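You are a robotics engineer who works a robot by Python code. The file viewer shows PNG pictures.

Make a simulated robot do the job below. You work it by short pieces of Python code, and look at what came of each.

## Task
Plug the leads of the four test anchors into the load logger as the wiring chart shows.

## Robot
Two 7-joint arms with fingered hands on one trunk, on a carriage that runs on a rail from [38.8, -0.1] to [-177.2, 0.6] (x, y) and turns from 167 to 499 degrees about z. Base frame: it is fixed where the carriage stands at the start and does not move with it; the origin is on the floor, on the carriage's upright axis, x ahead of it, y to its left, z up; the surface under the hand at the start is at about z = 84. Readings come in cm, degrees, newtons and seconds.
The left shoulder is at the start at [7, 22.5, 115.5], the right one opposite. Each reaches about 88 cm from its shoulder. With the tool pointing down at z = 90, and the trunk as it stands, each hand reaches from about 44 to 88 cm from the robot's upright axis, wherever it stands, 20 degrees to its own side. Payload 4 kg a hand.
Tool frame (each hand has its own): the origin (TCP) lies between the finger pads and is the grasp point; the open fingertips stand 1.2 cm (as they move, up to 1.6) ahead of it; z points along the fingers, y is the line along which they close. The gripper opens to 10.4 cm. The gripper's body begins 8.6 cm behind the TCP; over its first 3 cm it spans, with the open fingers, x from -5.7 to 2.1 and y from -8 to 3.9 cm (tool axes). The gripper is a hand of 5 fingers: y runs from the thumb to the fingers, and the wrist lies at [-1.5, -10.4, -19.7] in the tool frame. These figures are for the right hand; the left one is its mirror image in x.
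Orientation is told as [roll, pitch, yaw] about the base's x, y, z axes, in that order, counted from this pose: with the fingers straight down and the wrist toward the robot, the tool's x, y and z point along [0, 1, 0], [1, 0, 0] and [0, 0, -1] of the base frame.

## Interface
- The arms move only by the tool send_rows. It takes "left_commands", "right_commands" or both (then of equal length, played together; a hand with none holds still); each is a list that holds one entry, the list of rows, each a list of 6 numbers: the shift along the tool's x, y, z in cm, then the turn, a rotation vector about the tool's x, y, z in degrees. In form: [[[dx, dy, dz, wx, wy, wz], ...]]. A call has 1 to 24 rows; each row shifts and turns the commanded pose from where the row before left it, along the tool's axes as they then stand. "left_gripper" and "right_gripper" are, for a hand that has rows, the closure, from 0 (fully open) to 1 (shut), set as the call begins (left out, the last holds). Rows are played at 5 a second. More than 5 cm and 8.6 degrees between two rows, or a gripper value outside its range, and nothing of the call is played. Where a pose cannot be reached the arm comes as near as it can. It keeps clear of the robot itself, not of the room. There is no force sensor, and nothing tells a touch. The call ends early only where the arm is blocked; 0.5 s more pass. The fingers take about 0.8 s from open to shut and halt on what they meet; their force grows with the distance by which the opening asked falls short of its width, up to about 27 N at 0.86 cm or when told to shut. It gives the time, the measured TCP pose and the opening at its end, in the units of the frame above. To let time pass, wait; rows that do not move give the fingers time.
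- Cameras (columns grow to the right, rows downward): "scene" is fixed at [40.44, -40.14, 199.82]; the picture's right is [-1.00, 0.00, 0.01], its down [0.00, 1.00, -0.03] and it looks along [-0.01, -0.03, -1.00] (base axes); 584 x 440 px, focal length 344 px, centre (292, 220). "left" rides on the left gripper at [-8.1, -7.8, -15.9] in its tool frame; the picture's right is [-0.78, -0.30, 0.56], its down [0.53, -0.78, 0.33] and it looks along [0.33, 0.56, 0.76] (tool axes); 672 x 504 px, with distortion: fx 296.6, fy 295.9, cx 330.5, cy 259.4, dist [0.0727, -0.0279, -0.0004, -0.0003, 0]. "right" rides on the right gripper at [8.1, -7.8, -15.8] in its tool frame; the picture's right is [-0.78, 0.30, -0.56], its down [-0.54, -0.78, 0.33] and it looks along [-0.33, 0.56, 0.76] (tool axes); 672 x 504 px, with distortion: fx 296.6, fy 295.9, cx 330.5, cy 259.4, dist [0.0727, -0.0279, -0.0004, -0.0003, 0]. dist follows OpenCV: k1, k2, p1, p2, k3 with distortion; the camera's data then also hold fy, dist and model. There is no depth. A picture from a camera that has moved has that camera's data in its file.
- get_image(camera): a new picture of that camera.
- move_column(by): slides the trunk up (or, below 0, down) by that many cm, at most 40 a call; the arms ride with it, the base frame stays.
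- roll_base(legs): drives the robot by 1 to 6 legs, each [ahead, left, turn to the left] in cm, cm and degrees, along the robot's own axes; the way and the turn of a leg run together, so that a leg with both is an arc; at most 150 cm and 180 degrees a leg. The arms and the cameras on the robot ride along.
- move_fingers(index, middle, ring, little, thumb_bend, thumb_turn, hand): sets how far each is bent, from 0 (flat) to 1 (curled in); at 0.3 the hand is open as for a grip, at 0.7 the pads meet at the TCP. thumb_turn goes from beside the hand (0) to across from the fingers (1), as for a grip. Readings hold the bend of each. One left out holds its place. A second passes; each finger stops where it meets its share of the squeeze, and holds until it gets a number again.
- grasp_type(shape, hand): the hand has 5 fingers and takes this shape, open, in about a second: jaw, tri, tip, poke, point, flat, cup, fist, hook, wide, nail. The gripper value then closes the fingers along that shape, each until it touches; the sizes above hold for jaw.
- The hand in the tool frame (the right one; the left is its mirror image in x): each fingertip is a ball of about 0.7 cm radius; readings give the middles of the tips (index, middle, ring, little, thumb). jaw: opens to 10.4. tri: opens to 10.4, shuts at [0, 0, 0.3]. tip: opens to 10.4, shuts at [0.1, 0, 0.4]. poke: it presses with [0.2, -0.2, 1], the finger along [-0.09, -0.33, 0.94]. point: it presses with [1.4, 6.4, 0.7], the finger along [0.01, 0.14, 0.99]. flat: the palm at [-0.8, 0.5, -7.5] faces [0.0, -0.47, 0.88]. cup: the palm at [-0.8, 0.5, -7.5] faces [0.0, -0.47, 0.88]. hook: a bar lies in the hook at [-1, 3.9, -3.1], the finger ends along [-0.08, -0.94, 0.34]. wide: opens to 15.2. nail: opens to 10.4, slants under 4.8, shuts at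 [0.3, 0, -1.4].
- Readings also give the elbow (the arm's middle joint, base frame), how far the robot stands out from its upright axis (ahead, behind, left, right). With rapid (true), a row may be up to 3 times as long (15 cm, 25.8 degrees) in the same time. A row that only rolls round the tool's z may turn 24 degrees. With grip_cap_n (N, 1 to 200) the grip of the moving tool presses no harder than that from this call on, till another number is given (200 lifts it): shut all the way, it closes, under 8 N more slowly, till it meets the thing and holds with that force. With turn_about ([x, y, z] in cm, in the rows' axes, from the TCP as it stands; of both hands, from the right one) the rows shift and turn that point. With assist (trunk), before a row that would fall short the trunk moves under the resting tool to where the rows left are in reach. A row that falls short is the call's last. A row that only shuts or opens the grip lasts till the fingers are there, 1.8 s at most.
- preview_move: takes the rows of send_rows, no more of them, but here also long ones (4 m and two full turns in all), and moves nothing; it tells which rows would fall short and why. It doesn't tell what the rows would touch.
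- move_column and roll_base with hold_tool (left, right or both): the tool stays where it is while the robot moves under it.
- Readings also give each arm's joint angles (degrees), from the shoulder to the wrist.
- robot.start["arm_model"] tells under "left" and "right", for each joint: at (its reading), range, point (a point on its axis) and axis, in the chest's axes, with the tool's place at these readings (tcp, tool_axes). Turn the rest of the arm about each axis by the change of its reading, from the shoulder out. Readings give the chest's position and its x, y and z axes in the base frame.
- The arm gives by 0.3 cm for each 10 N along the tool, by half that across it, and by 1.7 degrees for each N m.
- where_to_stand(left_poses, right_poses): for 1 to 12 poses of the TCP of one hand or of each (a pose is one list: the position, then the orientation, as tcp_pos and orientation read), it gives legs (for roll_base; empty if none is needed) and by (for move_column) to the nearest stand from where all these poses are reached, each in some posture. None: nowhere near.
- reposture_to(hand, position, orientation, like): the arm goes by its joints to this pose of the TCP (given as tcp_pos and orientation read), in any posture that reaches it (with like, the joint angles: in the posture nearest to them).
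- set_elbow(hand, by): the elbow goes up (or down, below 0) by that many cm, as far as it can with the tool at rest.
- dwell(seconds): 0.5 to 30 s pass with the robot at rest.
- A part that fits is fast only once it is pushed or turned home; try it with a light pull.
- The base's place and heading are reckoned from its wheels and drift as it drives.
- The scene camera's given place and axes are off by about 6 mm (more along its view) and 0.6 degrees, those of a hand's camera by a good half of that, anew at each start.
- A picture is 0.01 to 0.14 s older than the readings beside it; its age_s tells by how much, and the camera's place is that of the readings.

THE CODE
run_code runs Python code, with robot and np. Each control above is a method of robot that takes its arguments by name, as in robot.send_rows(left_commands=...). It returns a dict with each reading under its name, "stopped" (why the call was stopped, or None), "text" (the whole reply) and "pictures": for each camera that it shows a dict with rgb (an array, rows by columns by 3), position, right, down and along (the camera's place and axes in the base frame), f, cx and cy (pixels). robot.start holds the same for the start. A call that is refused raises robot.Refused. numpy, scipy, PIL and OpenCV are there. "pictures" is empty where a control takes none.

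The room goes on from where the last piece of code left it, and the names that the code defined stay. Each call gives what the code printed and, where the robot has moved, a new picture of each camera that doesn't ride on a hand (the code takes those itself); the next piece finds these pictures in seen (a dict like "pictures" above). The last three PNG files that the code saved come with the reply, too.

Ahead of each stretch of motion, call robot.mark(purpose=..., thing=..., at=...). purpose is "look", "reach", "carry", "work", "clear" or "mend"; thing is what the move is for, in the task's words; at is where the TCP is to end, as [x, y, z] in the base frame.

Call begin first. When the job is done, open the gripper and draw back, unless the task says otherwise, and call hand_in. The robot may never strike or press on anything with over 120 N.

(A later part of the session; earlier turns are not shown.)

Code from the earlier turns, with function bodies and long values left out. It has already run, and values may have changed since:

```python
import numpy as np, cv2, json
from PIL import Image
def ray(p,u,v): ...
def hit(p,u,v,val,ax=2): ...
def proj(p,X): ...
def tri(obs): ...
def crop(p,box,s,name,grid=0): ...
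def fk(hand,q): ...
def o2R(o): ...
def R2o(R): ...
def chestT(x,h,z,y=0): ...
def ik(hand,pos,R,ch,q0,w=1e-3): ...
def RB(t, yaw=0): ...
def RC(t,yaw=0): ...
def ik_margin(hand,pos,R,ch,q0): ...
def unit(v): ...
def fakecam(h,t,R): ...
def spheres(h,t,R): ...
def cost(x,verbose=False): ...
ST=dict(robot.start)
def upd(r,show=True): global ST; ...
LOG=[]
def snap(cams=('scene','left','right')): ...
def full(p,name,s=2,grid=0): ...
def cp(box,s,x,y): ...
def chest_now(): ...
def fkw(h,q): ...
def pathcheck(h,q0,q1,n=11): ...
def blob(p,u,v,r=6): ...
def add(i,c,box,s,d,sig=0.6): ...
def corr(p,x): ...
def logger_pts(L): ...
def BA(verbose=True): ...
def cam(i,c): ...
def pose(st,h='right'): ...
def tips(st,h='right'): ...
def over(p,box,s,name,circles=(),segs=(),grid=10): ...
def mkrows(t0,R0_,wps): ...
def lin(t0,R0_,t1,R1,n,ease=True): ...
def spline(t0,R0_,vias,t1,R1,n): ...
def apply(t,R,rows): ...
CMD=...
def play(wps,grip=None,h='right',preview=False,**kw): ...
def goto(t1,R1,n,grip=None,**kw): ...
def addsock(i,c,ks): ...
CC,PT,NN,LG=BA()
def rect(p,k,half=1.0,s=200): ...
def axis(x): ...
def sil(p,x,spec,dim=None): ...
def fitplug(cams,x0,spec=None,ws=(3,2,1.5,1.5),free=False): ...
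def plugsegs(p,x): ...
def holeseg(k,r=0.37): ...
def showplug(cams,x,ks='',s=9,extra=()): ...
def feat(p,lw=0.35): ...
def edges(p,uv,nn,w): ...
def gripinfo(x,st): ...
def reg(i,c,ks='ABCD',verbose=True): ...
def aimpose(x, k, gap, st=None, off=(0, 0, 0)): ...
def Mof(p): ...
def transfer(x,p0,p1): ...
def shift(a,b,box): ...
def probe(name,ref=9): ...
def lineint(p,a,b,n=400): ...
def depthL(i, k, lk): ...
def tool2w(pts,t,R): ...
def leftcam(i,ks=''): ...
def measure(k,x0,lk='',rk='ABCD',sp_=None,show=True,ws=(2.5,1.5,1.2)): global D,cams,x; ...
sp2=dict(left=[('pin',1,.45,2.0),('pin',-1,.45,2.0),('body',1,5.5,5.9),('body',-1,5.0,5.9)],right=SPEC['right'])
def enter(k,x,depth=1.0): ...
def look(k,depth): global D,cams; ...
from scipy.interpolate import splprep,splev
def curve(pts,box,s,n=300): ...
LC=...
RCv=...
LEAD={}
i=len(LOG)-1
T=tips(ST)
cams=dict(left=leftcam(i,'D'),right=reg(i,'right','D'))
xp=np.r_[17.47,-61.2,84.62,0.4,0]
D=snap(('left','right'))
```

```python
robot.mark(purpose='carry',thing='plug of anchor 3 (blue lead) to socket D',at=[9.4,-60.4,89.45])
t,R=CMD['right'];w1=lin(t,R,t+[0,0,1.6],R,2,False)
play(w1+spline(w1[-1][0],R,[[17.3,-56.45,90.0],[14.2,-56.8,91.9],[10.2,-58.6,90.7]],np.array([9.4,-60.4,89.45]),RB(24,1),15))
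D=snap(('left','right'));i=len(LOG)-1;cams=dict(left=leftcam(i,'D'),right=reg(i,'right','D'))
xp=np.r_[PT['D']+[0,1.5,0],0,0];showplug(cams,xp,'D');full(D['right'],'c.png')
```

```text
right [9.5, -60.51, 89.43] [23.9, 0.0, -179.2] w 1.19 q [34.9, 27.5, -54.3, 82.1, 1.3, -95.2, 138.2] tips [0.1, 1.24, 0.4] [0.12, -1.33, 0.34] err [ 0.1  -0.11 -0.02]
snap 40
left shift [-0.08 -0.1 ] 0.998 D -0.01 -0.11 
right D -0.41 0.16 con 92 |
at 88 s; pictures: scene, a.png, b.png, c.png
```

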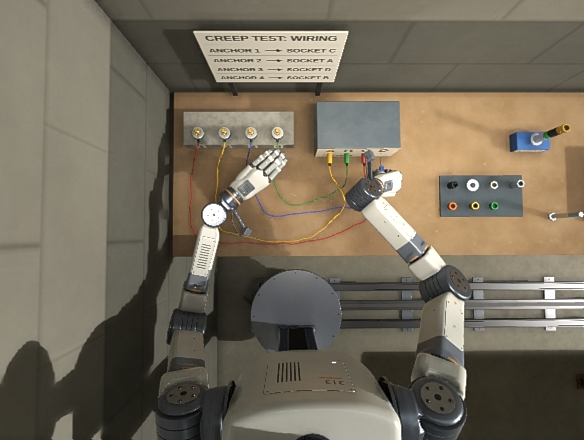

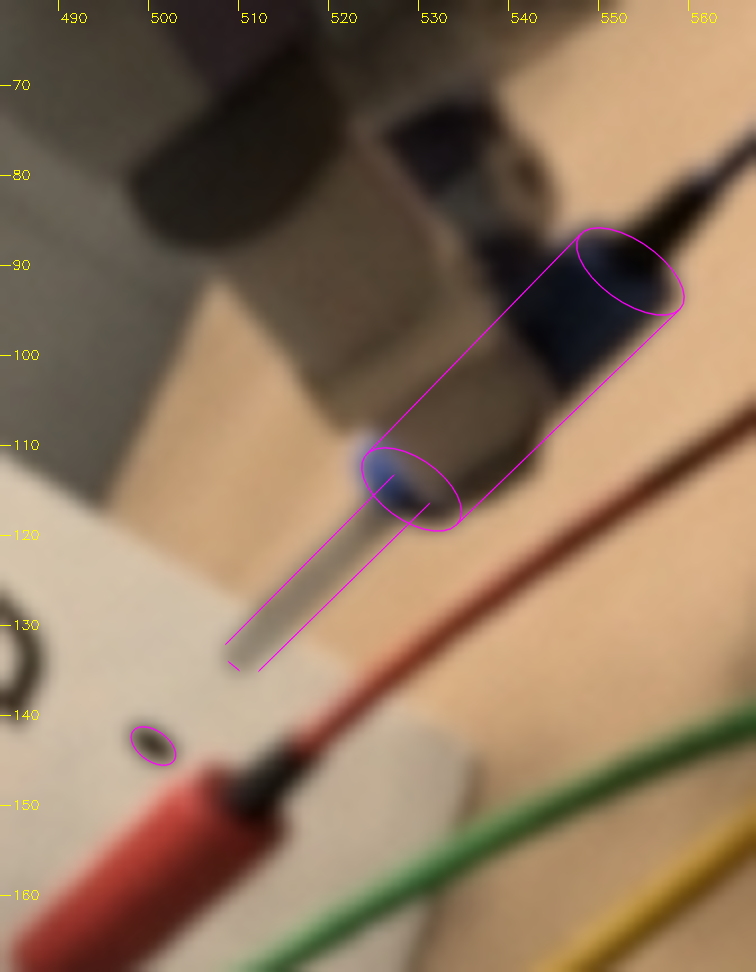

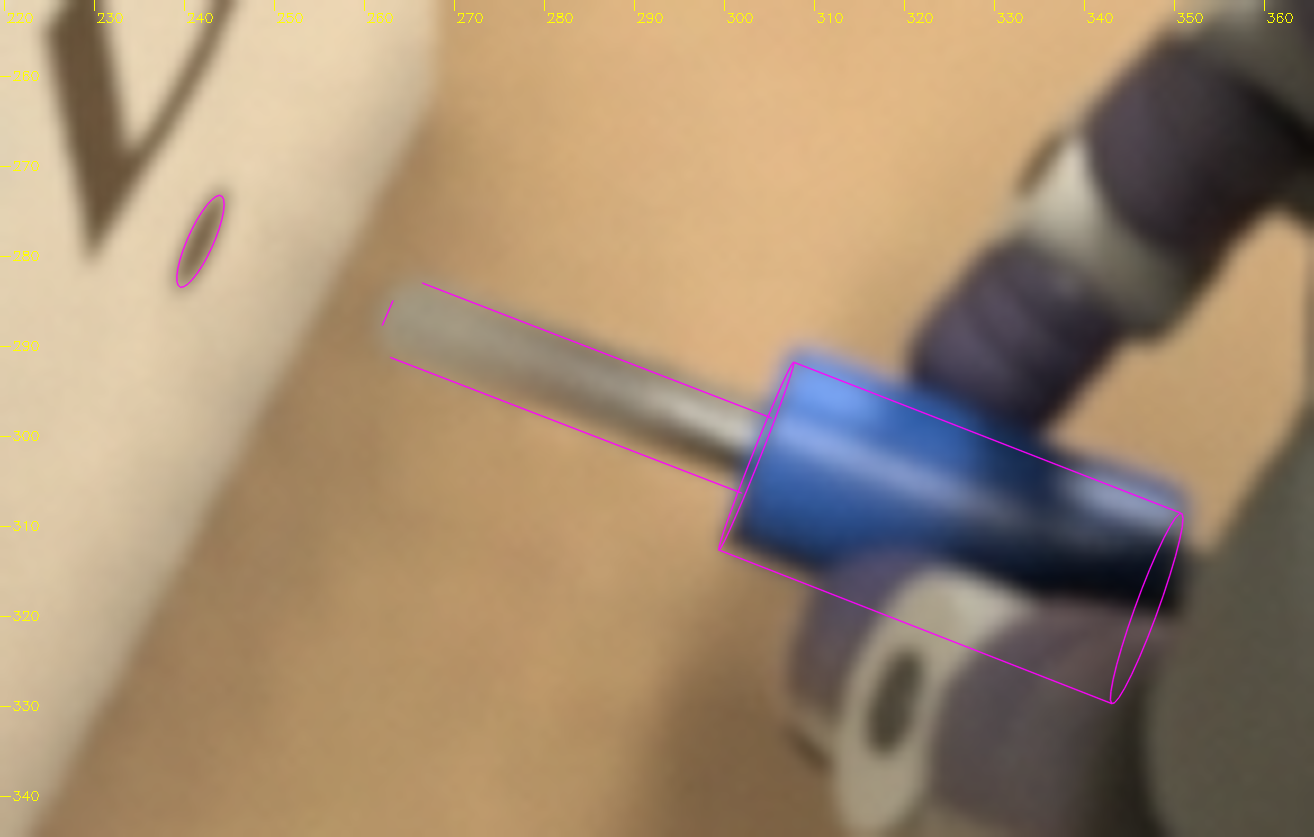

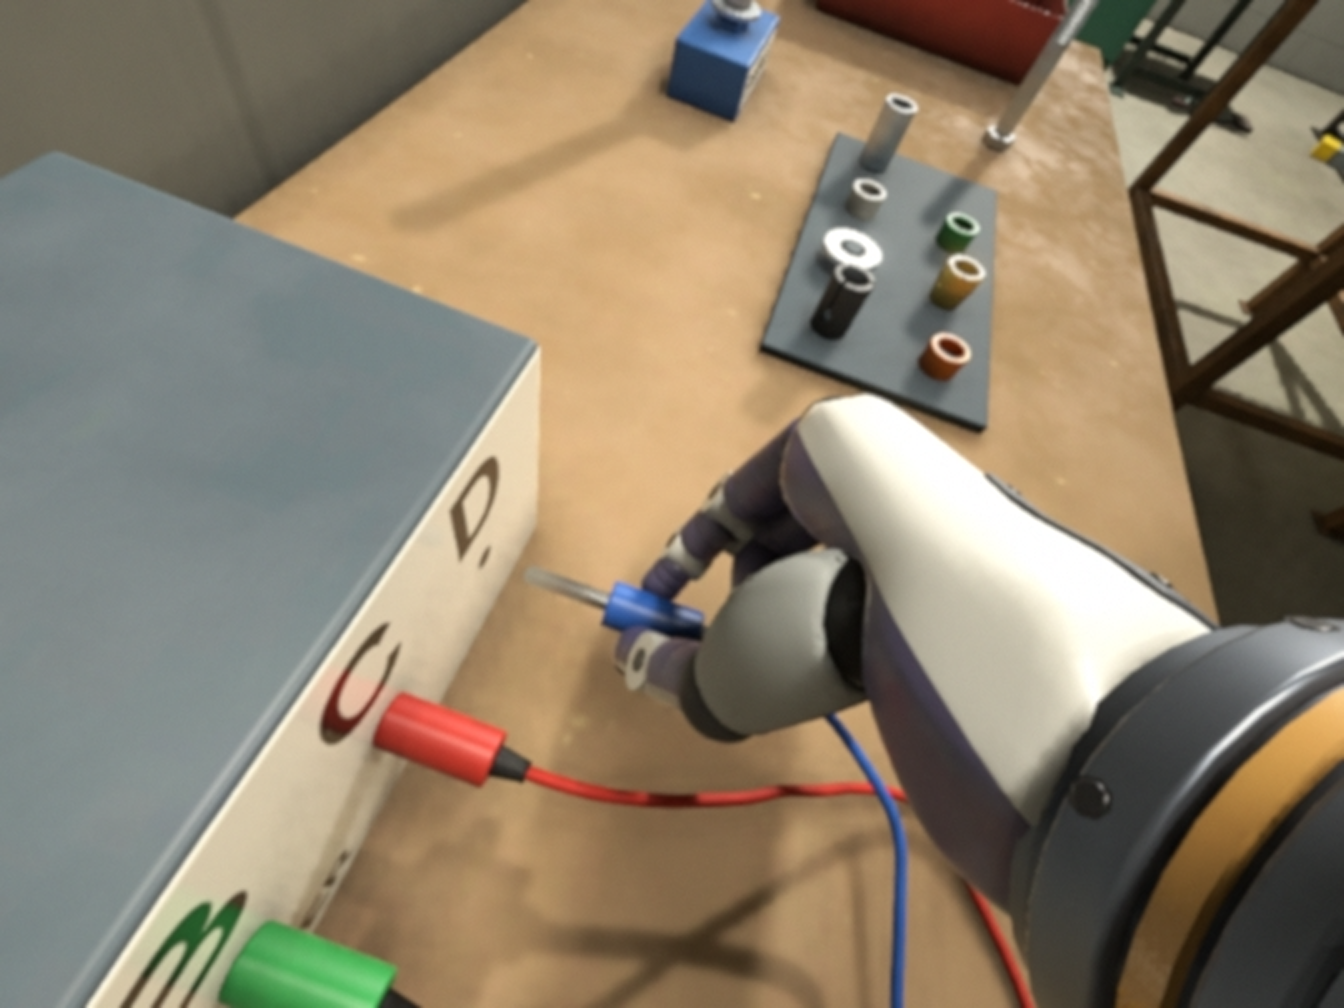

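```python
x,E=fitplug(cams,[*(PT['D']+[0,1.5,0.02]),1.8,0]);gripinfo(x,ST);print(x[:3]-PT['D'])
over(cams['right'],(230,260,360,340),8,'c.png',(),plugsegs(cams['right'],x))
assert np.abs(x[:3]-PT['D']-[0,1.5,0.02]).max()<0.2 and abs(x[3]-1.8)<2 and abs(x[4])<2
t1,R1=aimpose(x,'D',0.3);goto(t1,R1,4)
measure('D',[*(PT['D']+[0,.3,0]),0,0],'','D',sp2);
```

```text
plug [  9.31 -65.33  88.83   1.74   0.02   0.29   0.3 ] rms 0.12
along 4.58 offset [-0.91 -0.03  0.28]
along 4.54 offset [1.66 0.05 0.34]
[0.   1.47 0.05]
right [9.65, -61.62, 89.37] [23.9, 0.0, 179.6] w 1.19 q [36.9, 25.9, -55.2, 78.4, 1.9, -94.6, 139.0] tips [0.1, 1.24, 0.4] [0.12, -1.33, 0.34] err [ 0.12 -0.04 -0.03]
snap 41
left shift [-0.07 -0.11] 0.998 
right D 0.71 2.54 con 63 | 
plug [  9.37 -66.49  88.62   0.29  -0.5    0.29   0.3 ] rms 0.12
along 4.63 offset [-0.94 -0.01  0.39]
along 4.61 offset [1.63 0.   0.45]
tip - socket [ 0.06  0.32 -0.16]
at 89 s; pictures: scene, c.png, a.png, b.png
```

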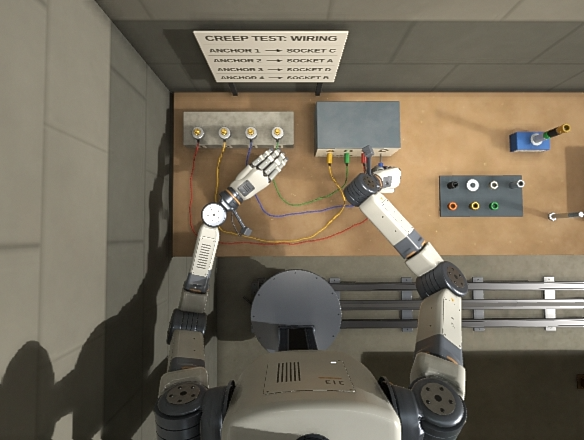

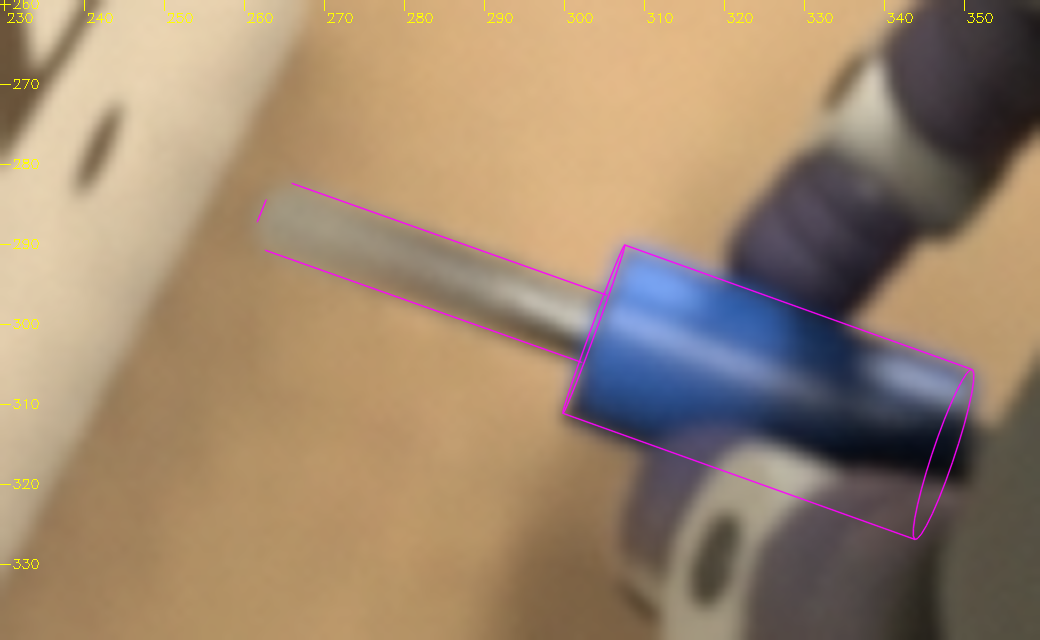

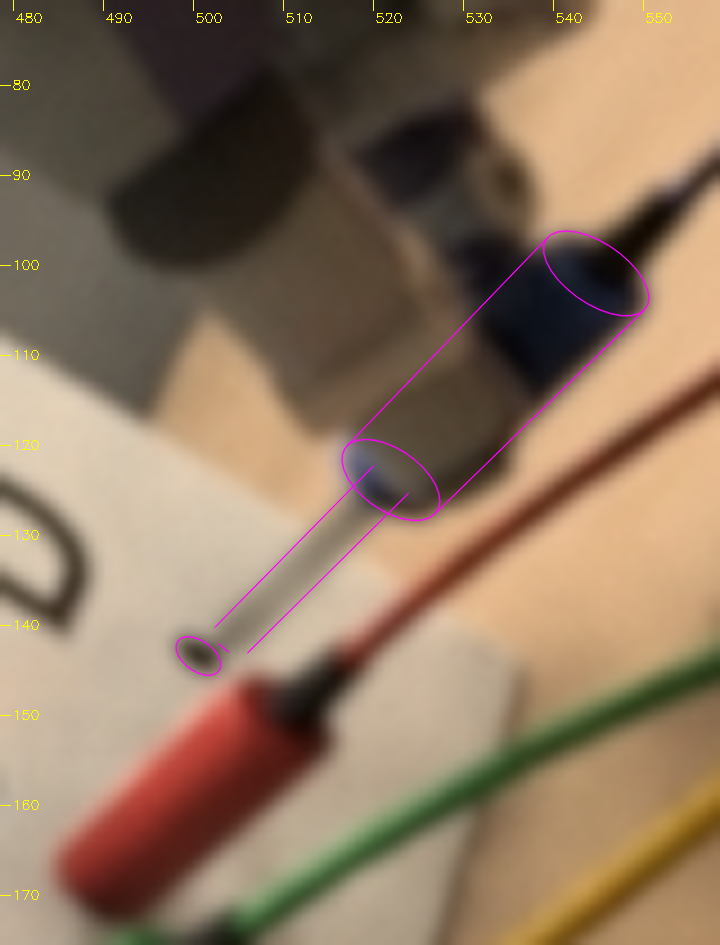

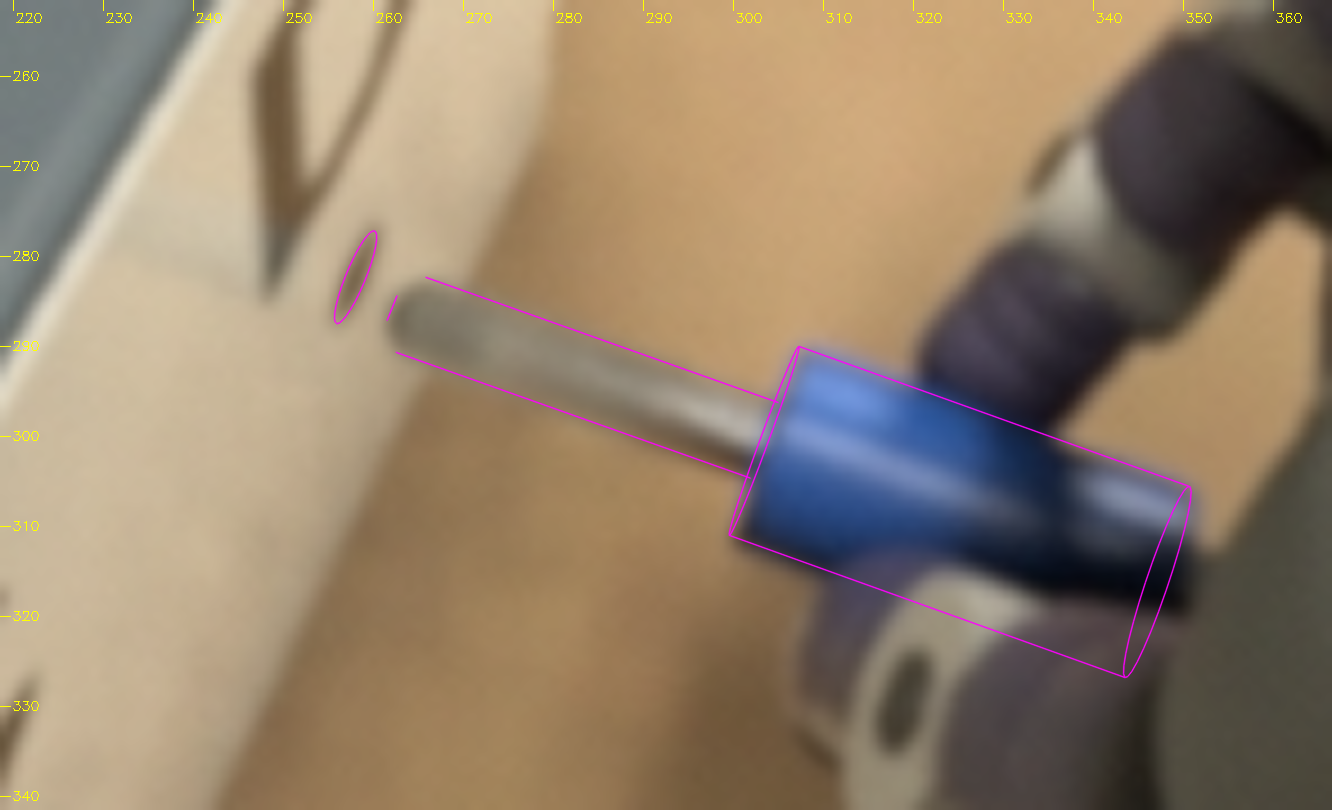

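```python
robot.mark(purpose='work',thing='plug of anchor 3 (blue lead) into socket D',at=[9.47,-65.1,89.55])
enter('D',x);look('D',1.0)
```

```text
right [9.46, -62.98, 89.55] [23.9, 0.0, 179.6] w 1.08 q [38.3, 24.8, -54.8, 75.6, 2.0, -93.5, 137.9] tips [0.1, 1.24, 0.4] [0.14, -1.38, 0.25] err [-0.01 -0.09 -0.02]
snap 42
left shift [-0.06 -0.  ] 0.999
at 90 s; pictures: scene, a.png, b.png
```

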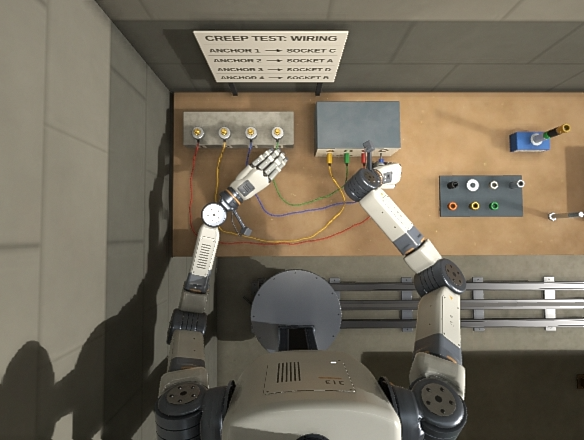

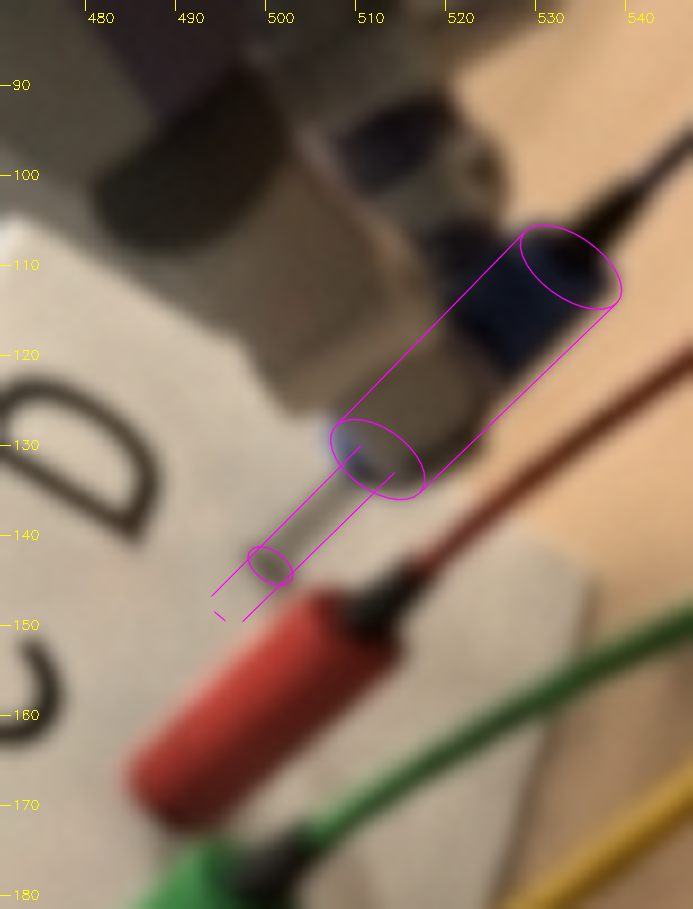

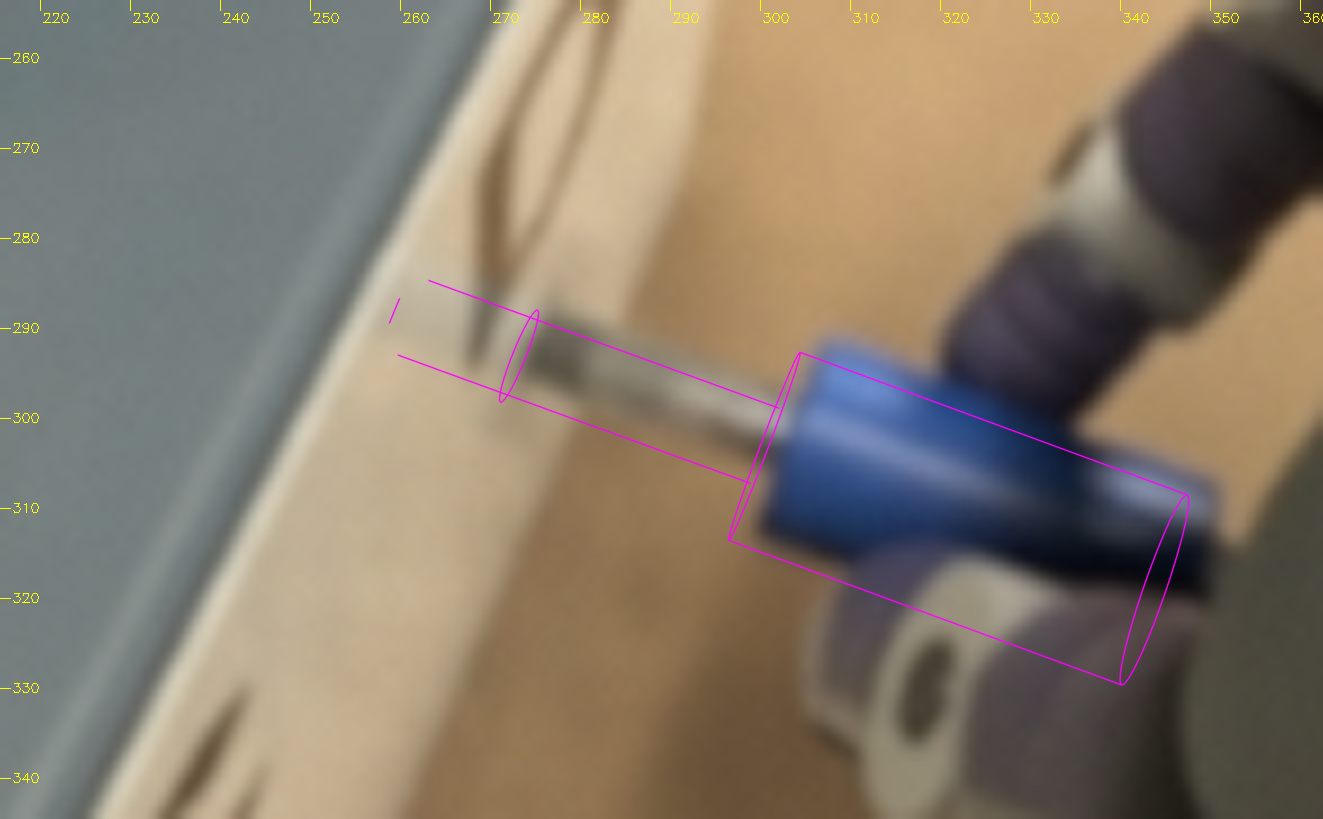

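```python
t,R=CMD['right'];goto(t+[0,-3.2,0],R,10)
look('D',3.0);crop(D['right'],(270,260,380,350),8,'b.png',10)
```

```text
right [9.51, -65.24, 89.53] [23.6, -0.2, 179.3] w 1.05 q [41.3, 21.6, -54.2, 67.6, 2.1, -90.3, 135.8] tips [0.07, 1.13, 0.26] [-0.08, -1.2, 0.35] err [ 0.04  0.85 -0.04]
snap 43
left shift [0.86 1.03] 0.997
at 93 s; pictures: scene, a.png, b.png
```

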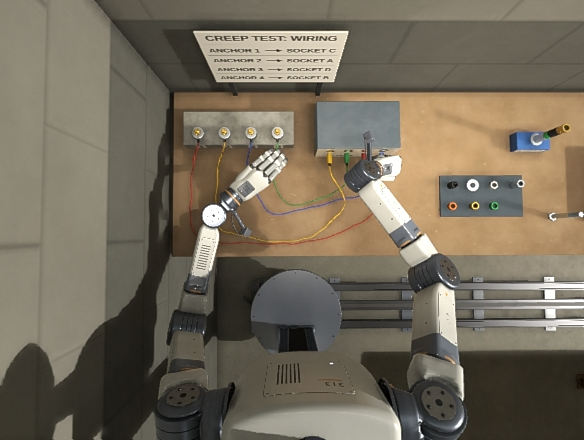

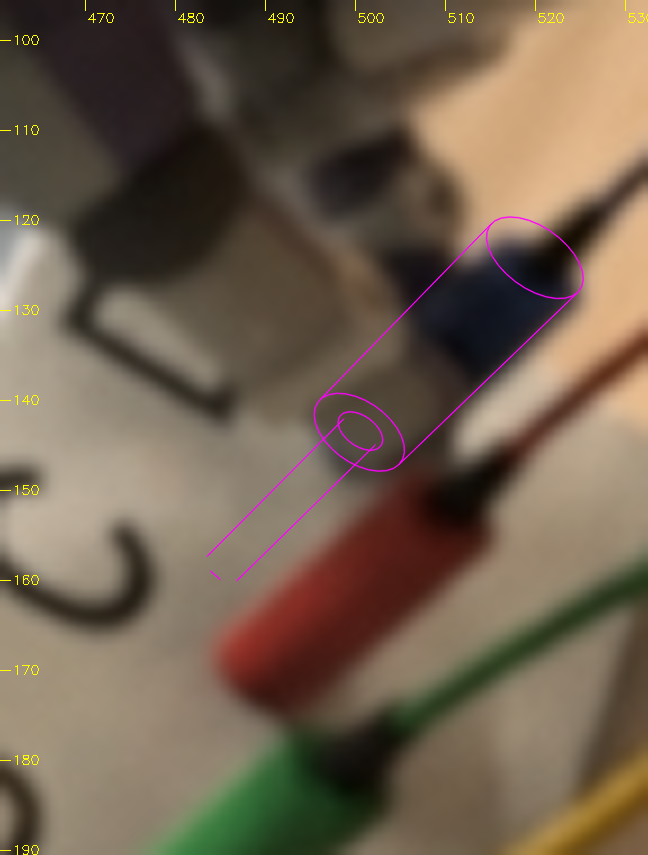

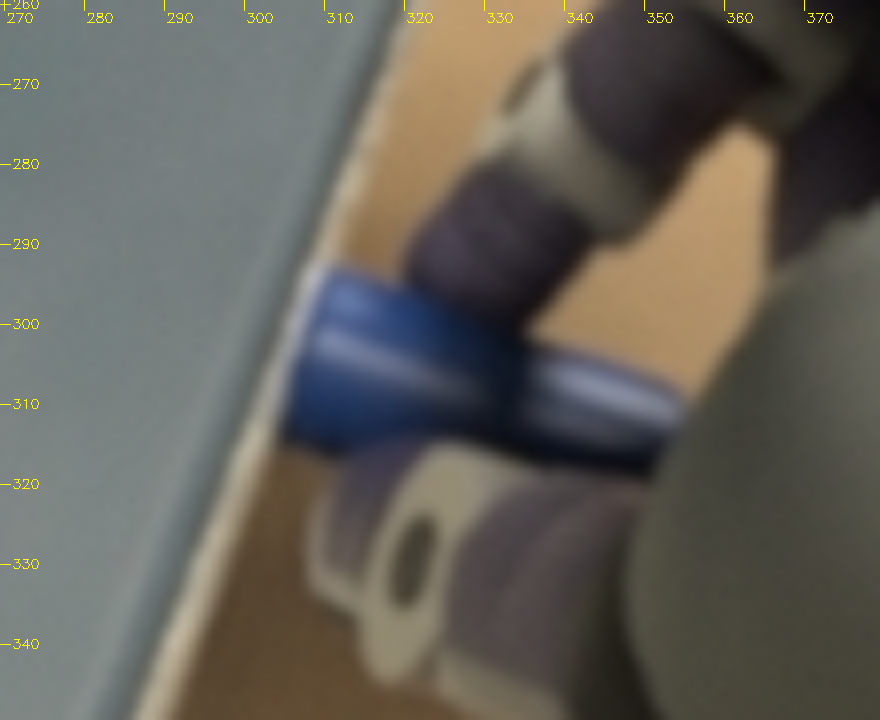

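```python
t,R=CMD['right'];goto(t+[0,1.4,0],R,4)
look('D',3.0);crop(D['right'],(270,260,380,350),8,'b.png',10);full(D['right'],'c.png')
```

```text
right [9.47, -64.92, 89.52] [24.1, -0.2, 179.8] w 1.04 q [40.1, 22.6, -54.0, 70.4, 1.5, -90.9, 136.3] tips [0.07, 1.13, 0.26] [0.22, -1.29, 0.32] err [-0.   -0.23 -0.05]
snap 44
left shift [-0.23 -0.33] 0.991
at 94 s; pictures: scene, a.png, b.png, c.png
```

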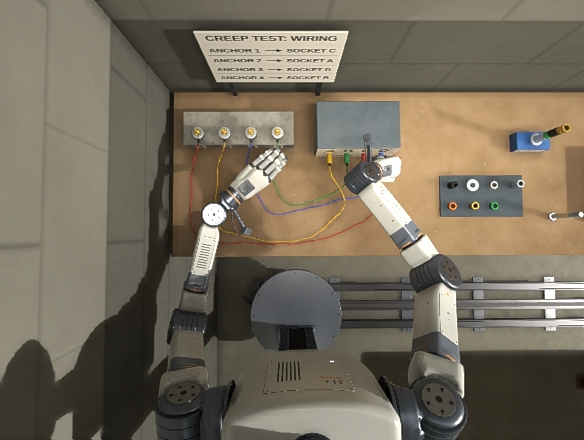

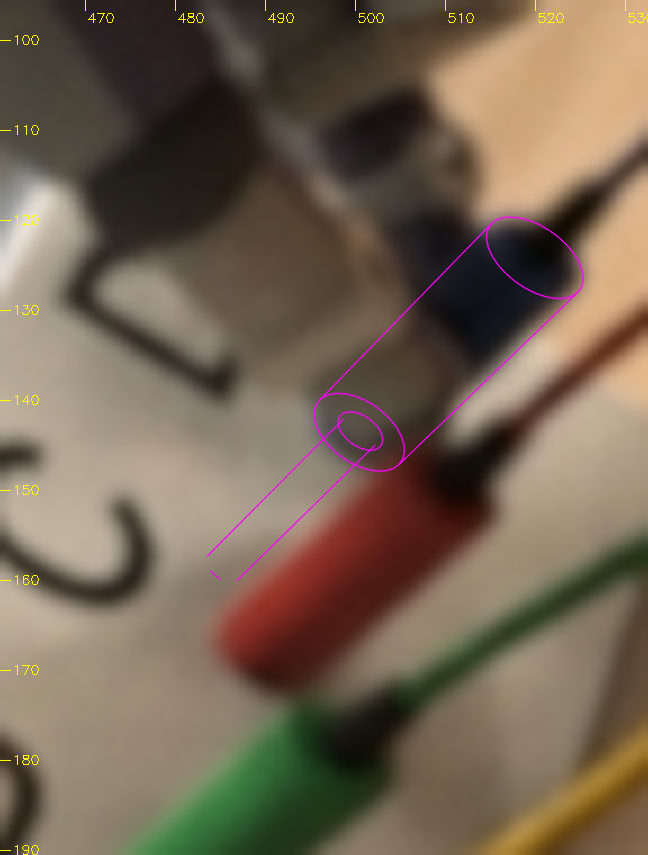

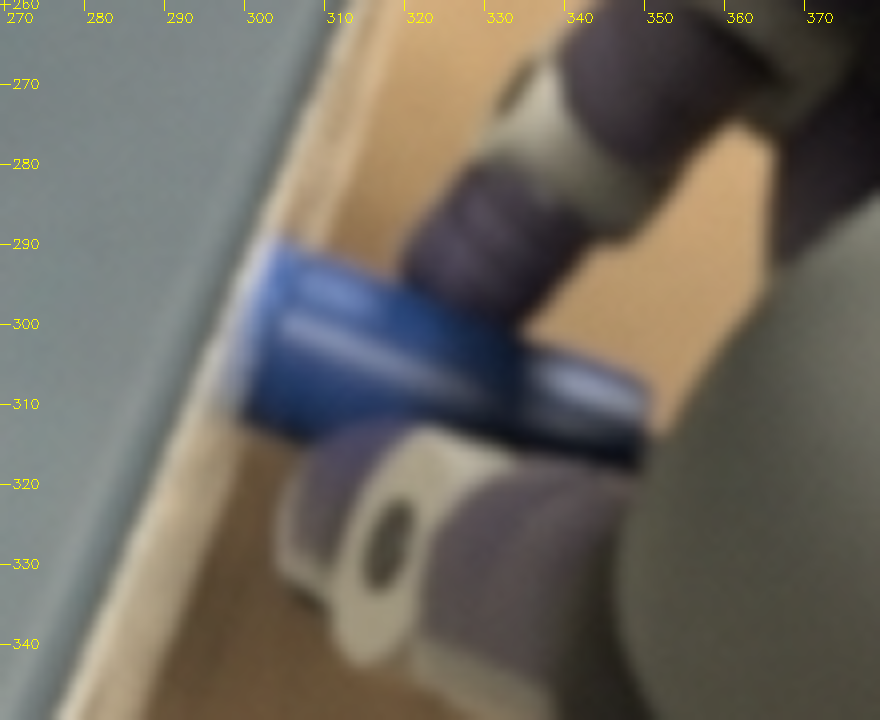

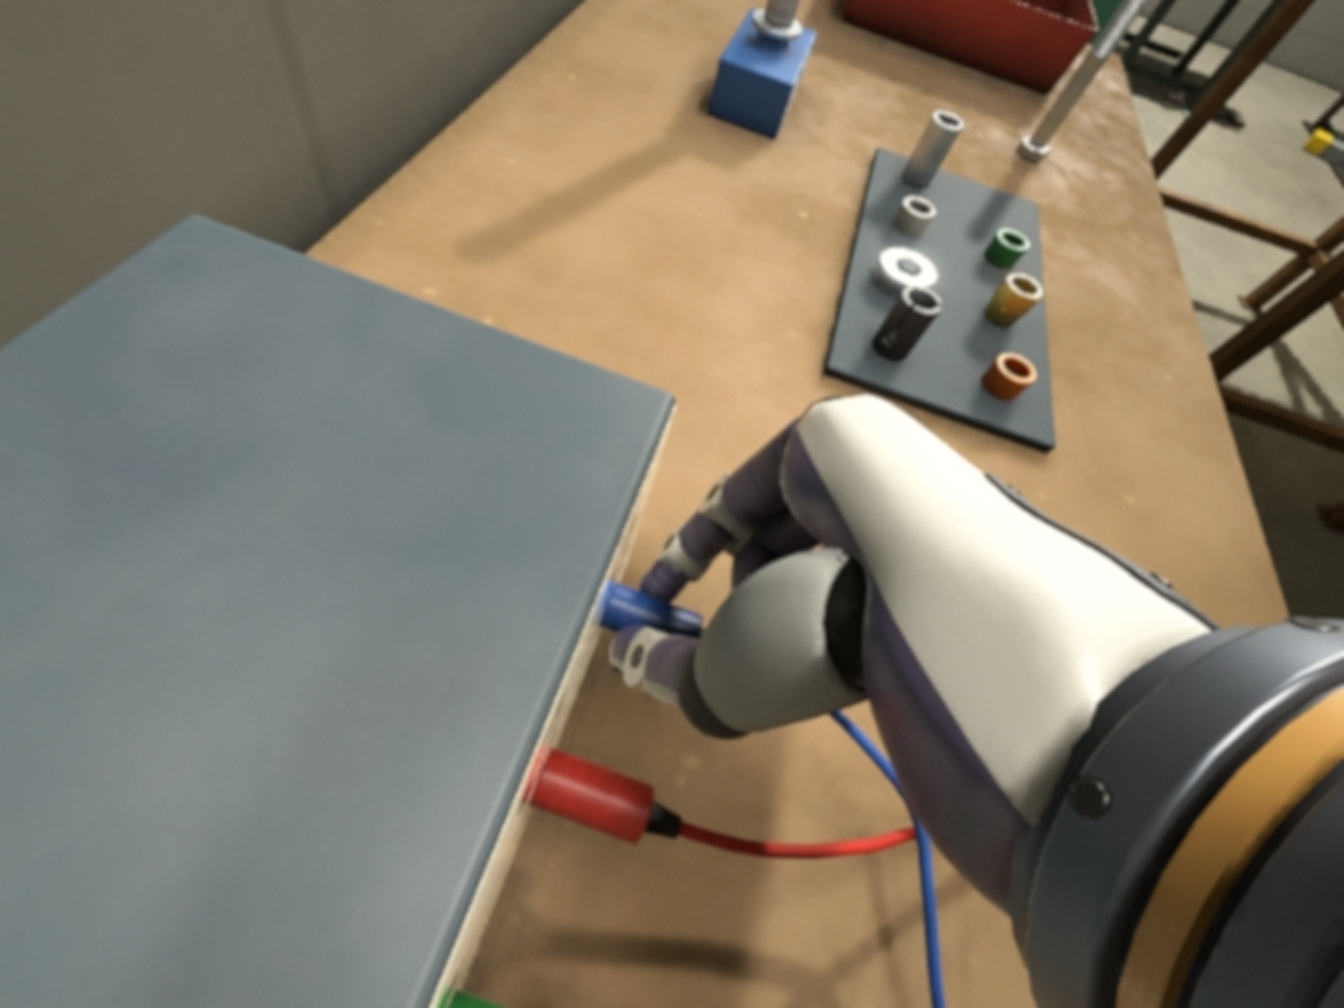

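```python
robot.mark(purpose='clear',thing='plug of anchor 3 (blue lead)',at=[7,-52,99])
t,R=CMD['right'];play([(t,R),(t,R)],grip=0.70)
w1=lin(t,R,t+[0,0.8,3.4],R,3,False);w2=spline(w1[-1][0],R,[[8.8,-60.5,96.5]],np.array([7,-52,99.]),RB(22,3),7)
play(w1+w2,preview=True)
play(w1);play(w2,grip=0.0)
D=snap();i=len(LOG)-1;cams=dict(left=leftcam(i),right=corr(D['right'],CC['right']))
segs=sum([plugsegs(cams['left'],np.r_[PT[k]+[0,-2.98,0],0,0])[2:6] for k in 'ABCD'],[])
over(cams['left'],(440,105,545,245),8,'a.png',(),segs);full(D['right'],'b.png');crop(D['scene'],(170,20,420,260),5,'c.png')
```

```text
right [9.55, -64.67, 89.55] [24.0, 0.0, 179.6] w 3.19 q [40.0, 22.7, -54.0, 70.6, 1.5, -91.2, 136.4] tips [0.15, 2.3, 0.44] [-0.05, -2.39, 0.27] err [ 0.08  0.02 -0.02]
every row is in reach
right fingertips at the last pose, as now bent (base frame): [[4.7, -52.4, 98.6], [7.2, -49.5, 103.1], [7.4, -47.7, 103.1], [7.5, -46.3, 103.5], [9.4, -52.0, 98.7]]
right [9.46, -63.99, 92.91] [24.0, 0.0, 179.6] w 3.19 q [40.7, 25.5, -53.6, 78.2, 3.4, -96.9, 135.4] tips [0.15, 2.3, 0.44] [-0.05, -2.39, 0.27] err [-0.01 -0.1  -0.06]
right [6.95, -52.01, 99.1] [22.1, 0.0, -176.8] w 9.8 q [30.7, 41.8, -50.0, 112.4, 8.4, -111.6, 136.0] tips [-0.01, 5.83, 0.2] [0.04, -5.94, 0.16] err [-0.05 -0.01  0.1 ]
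snap 45
left shift [-0.05 -0.  ] 1.0
at 98 s; pictures: scene, a.png, b.png, c.png
```

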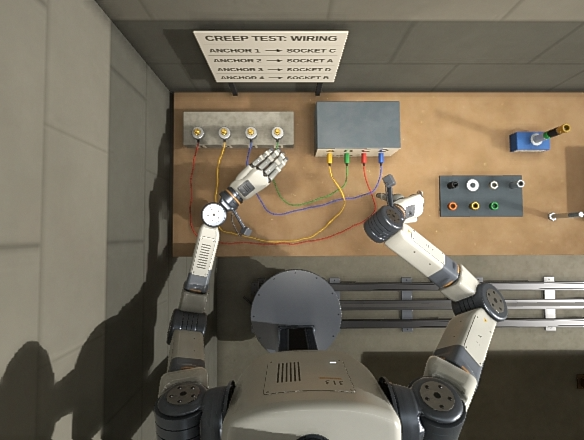

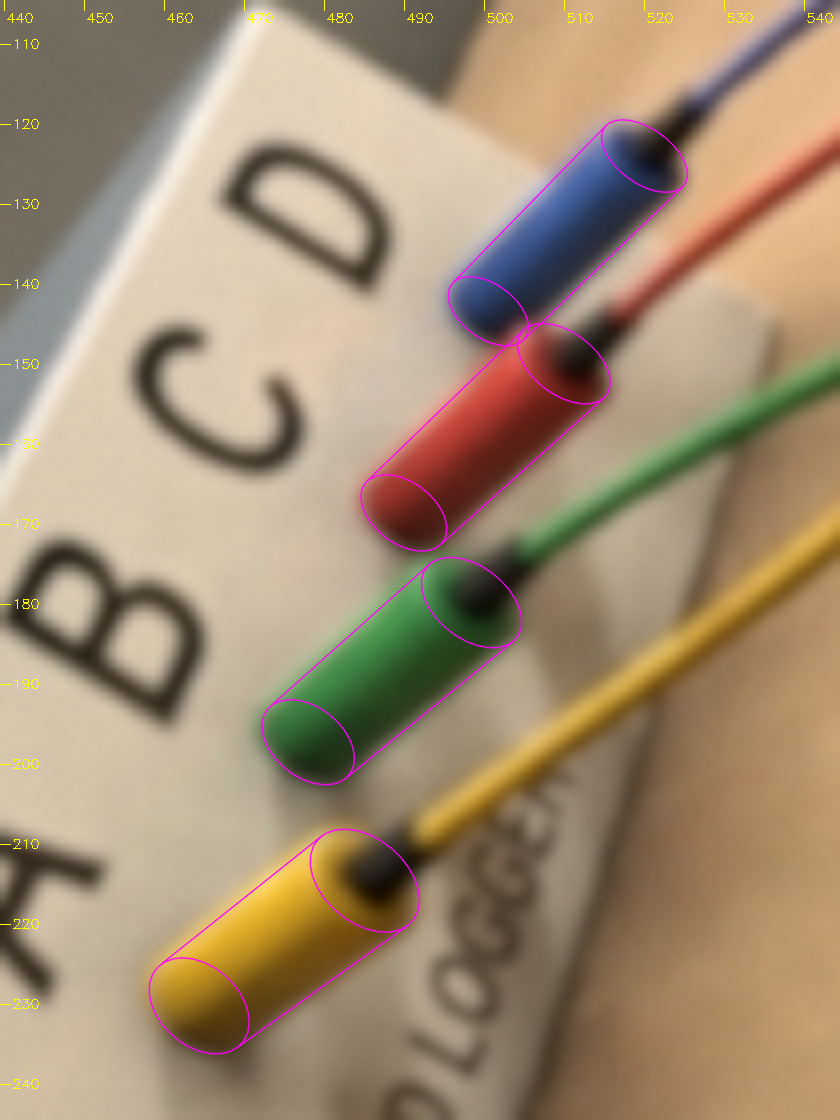

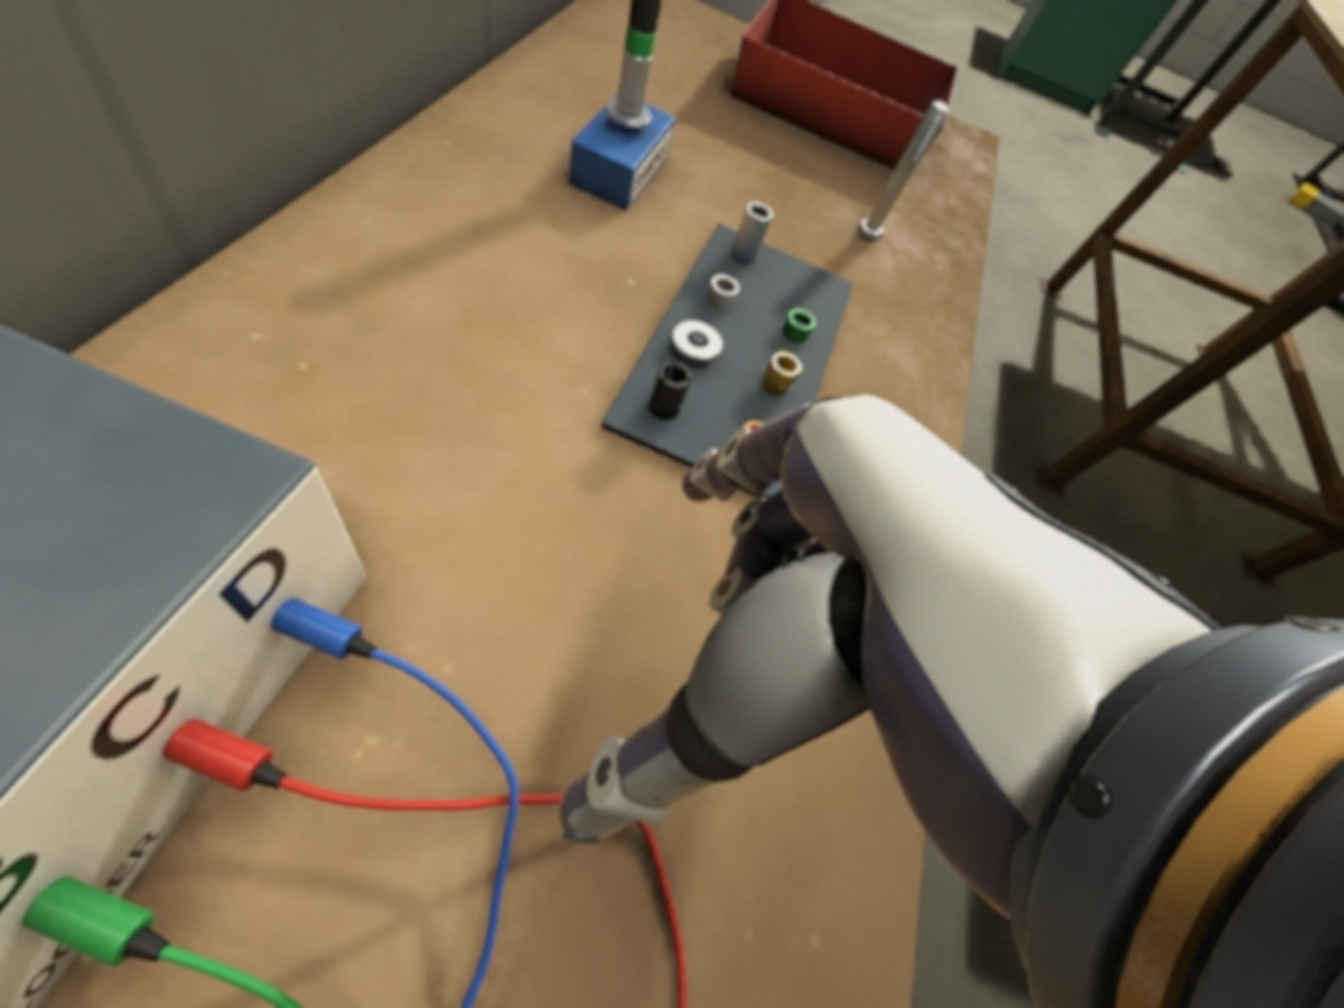

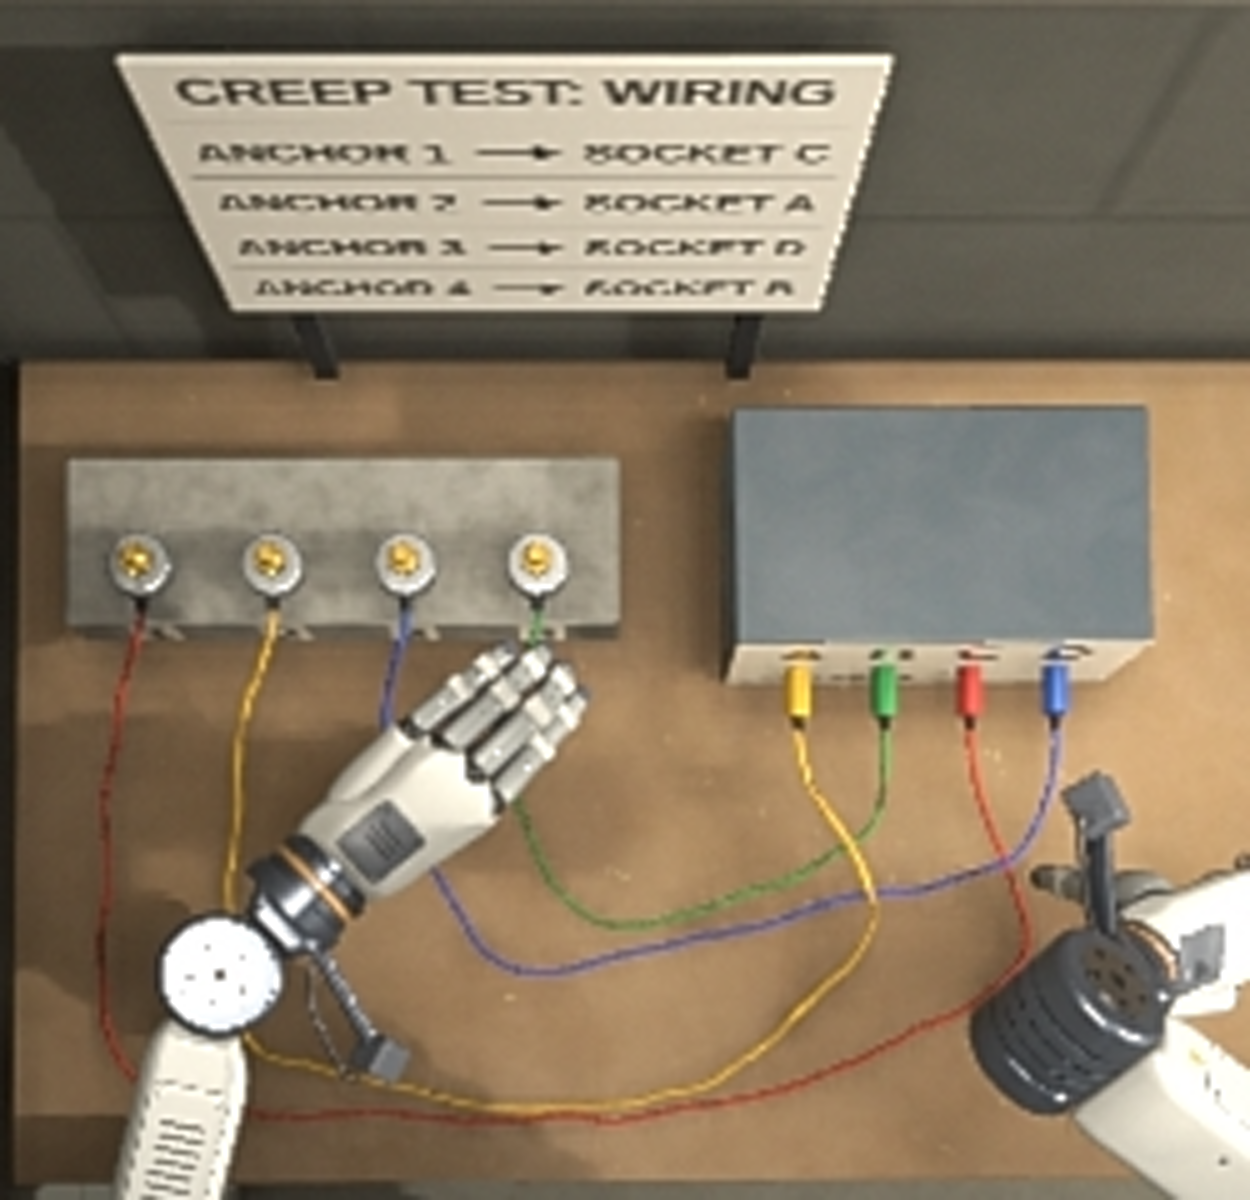

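```python
robot.mark(purpose='clear',thing='load logger and leads',at=[7,-52,107])
upd(robot.move_column(by=8))
D=snap();full(D['left'],'a.png');crop(D['scene'],(170,80,584,260),3,'b.png')
# anchor labels, rectified from the start picture of the right camera
p=corr(LOG[0]['right'],CC['right']);xs=np.linspace(75,57,900);zs=np.linspace(89,83,300)
uv=proj(p,np.array([[a,-69.3,b] for b in zs for a in xs])).astype(np.float32).reshape(300,900,2)
Image.fromarray(np.clip(cv2.remap(p['rgb'],uv[...,0],uv[...,1],cv2.INTER_CUBIC)*2.0,0,255).astype(np.uint8)).save('c.png')
```

```text
left [44.97, -61.01, 104.88] [29.9, -42.9, -160.1] w 10.4 q [11.2, 16.4, -16.9, 85.8, 95.3, -33.1, -99.0] elb [68.02, -14.83, 111.46]
right [7.04, -51.97, 107.02] [22.0, 0.0, -177.0] w 9.8 q [31.2, 41.9, -50.5, 112.4, 8.8, -111.7, 136.3] elb [-7.6, -22.67, 121.47]
base [36.46, -0.52, -89.2] chest [36.29, -0.08, 143.34] t 99.9
snap 46
at 100 s; pictures: scene, a.png, b.png, c.png
```

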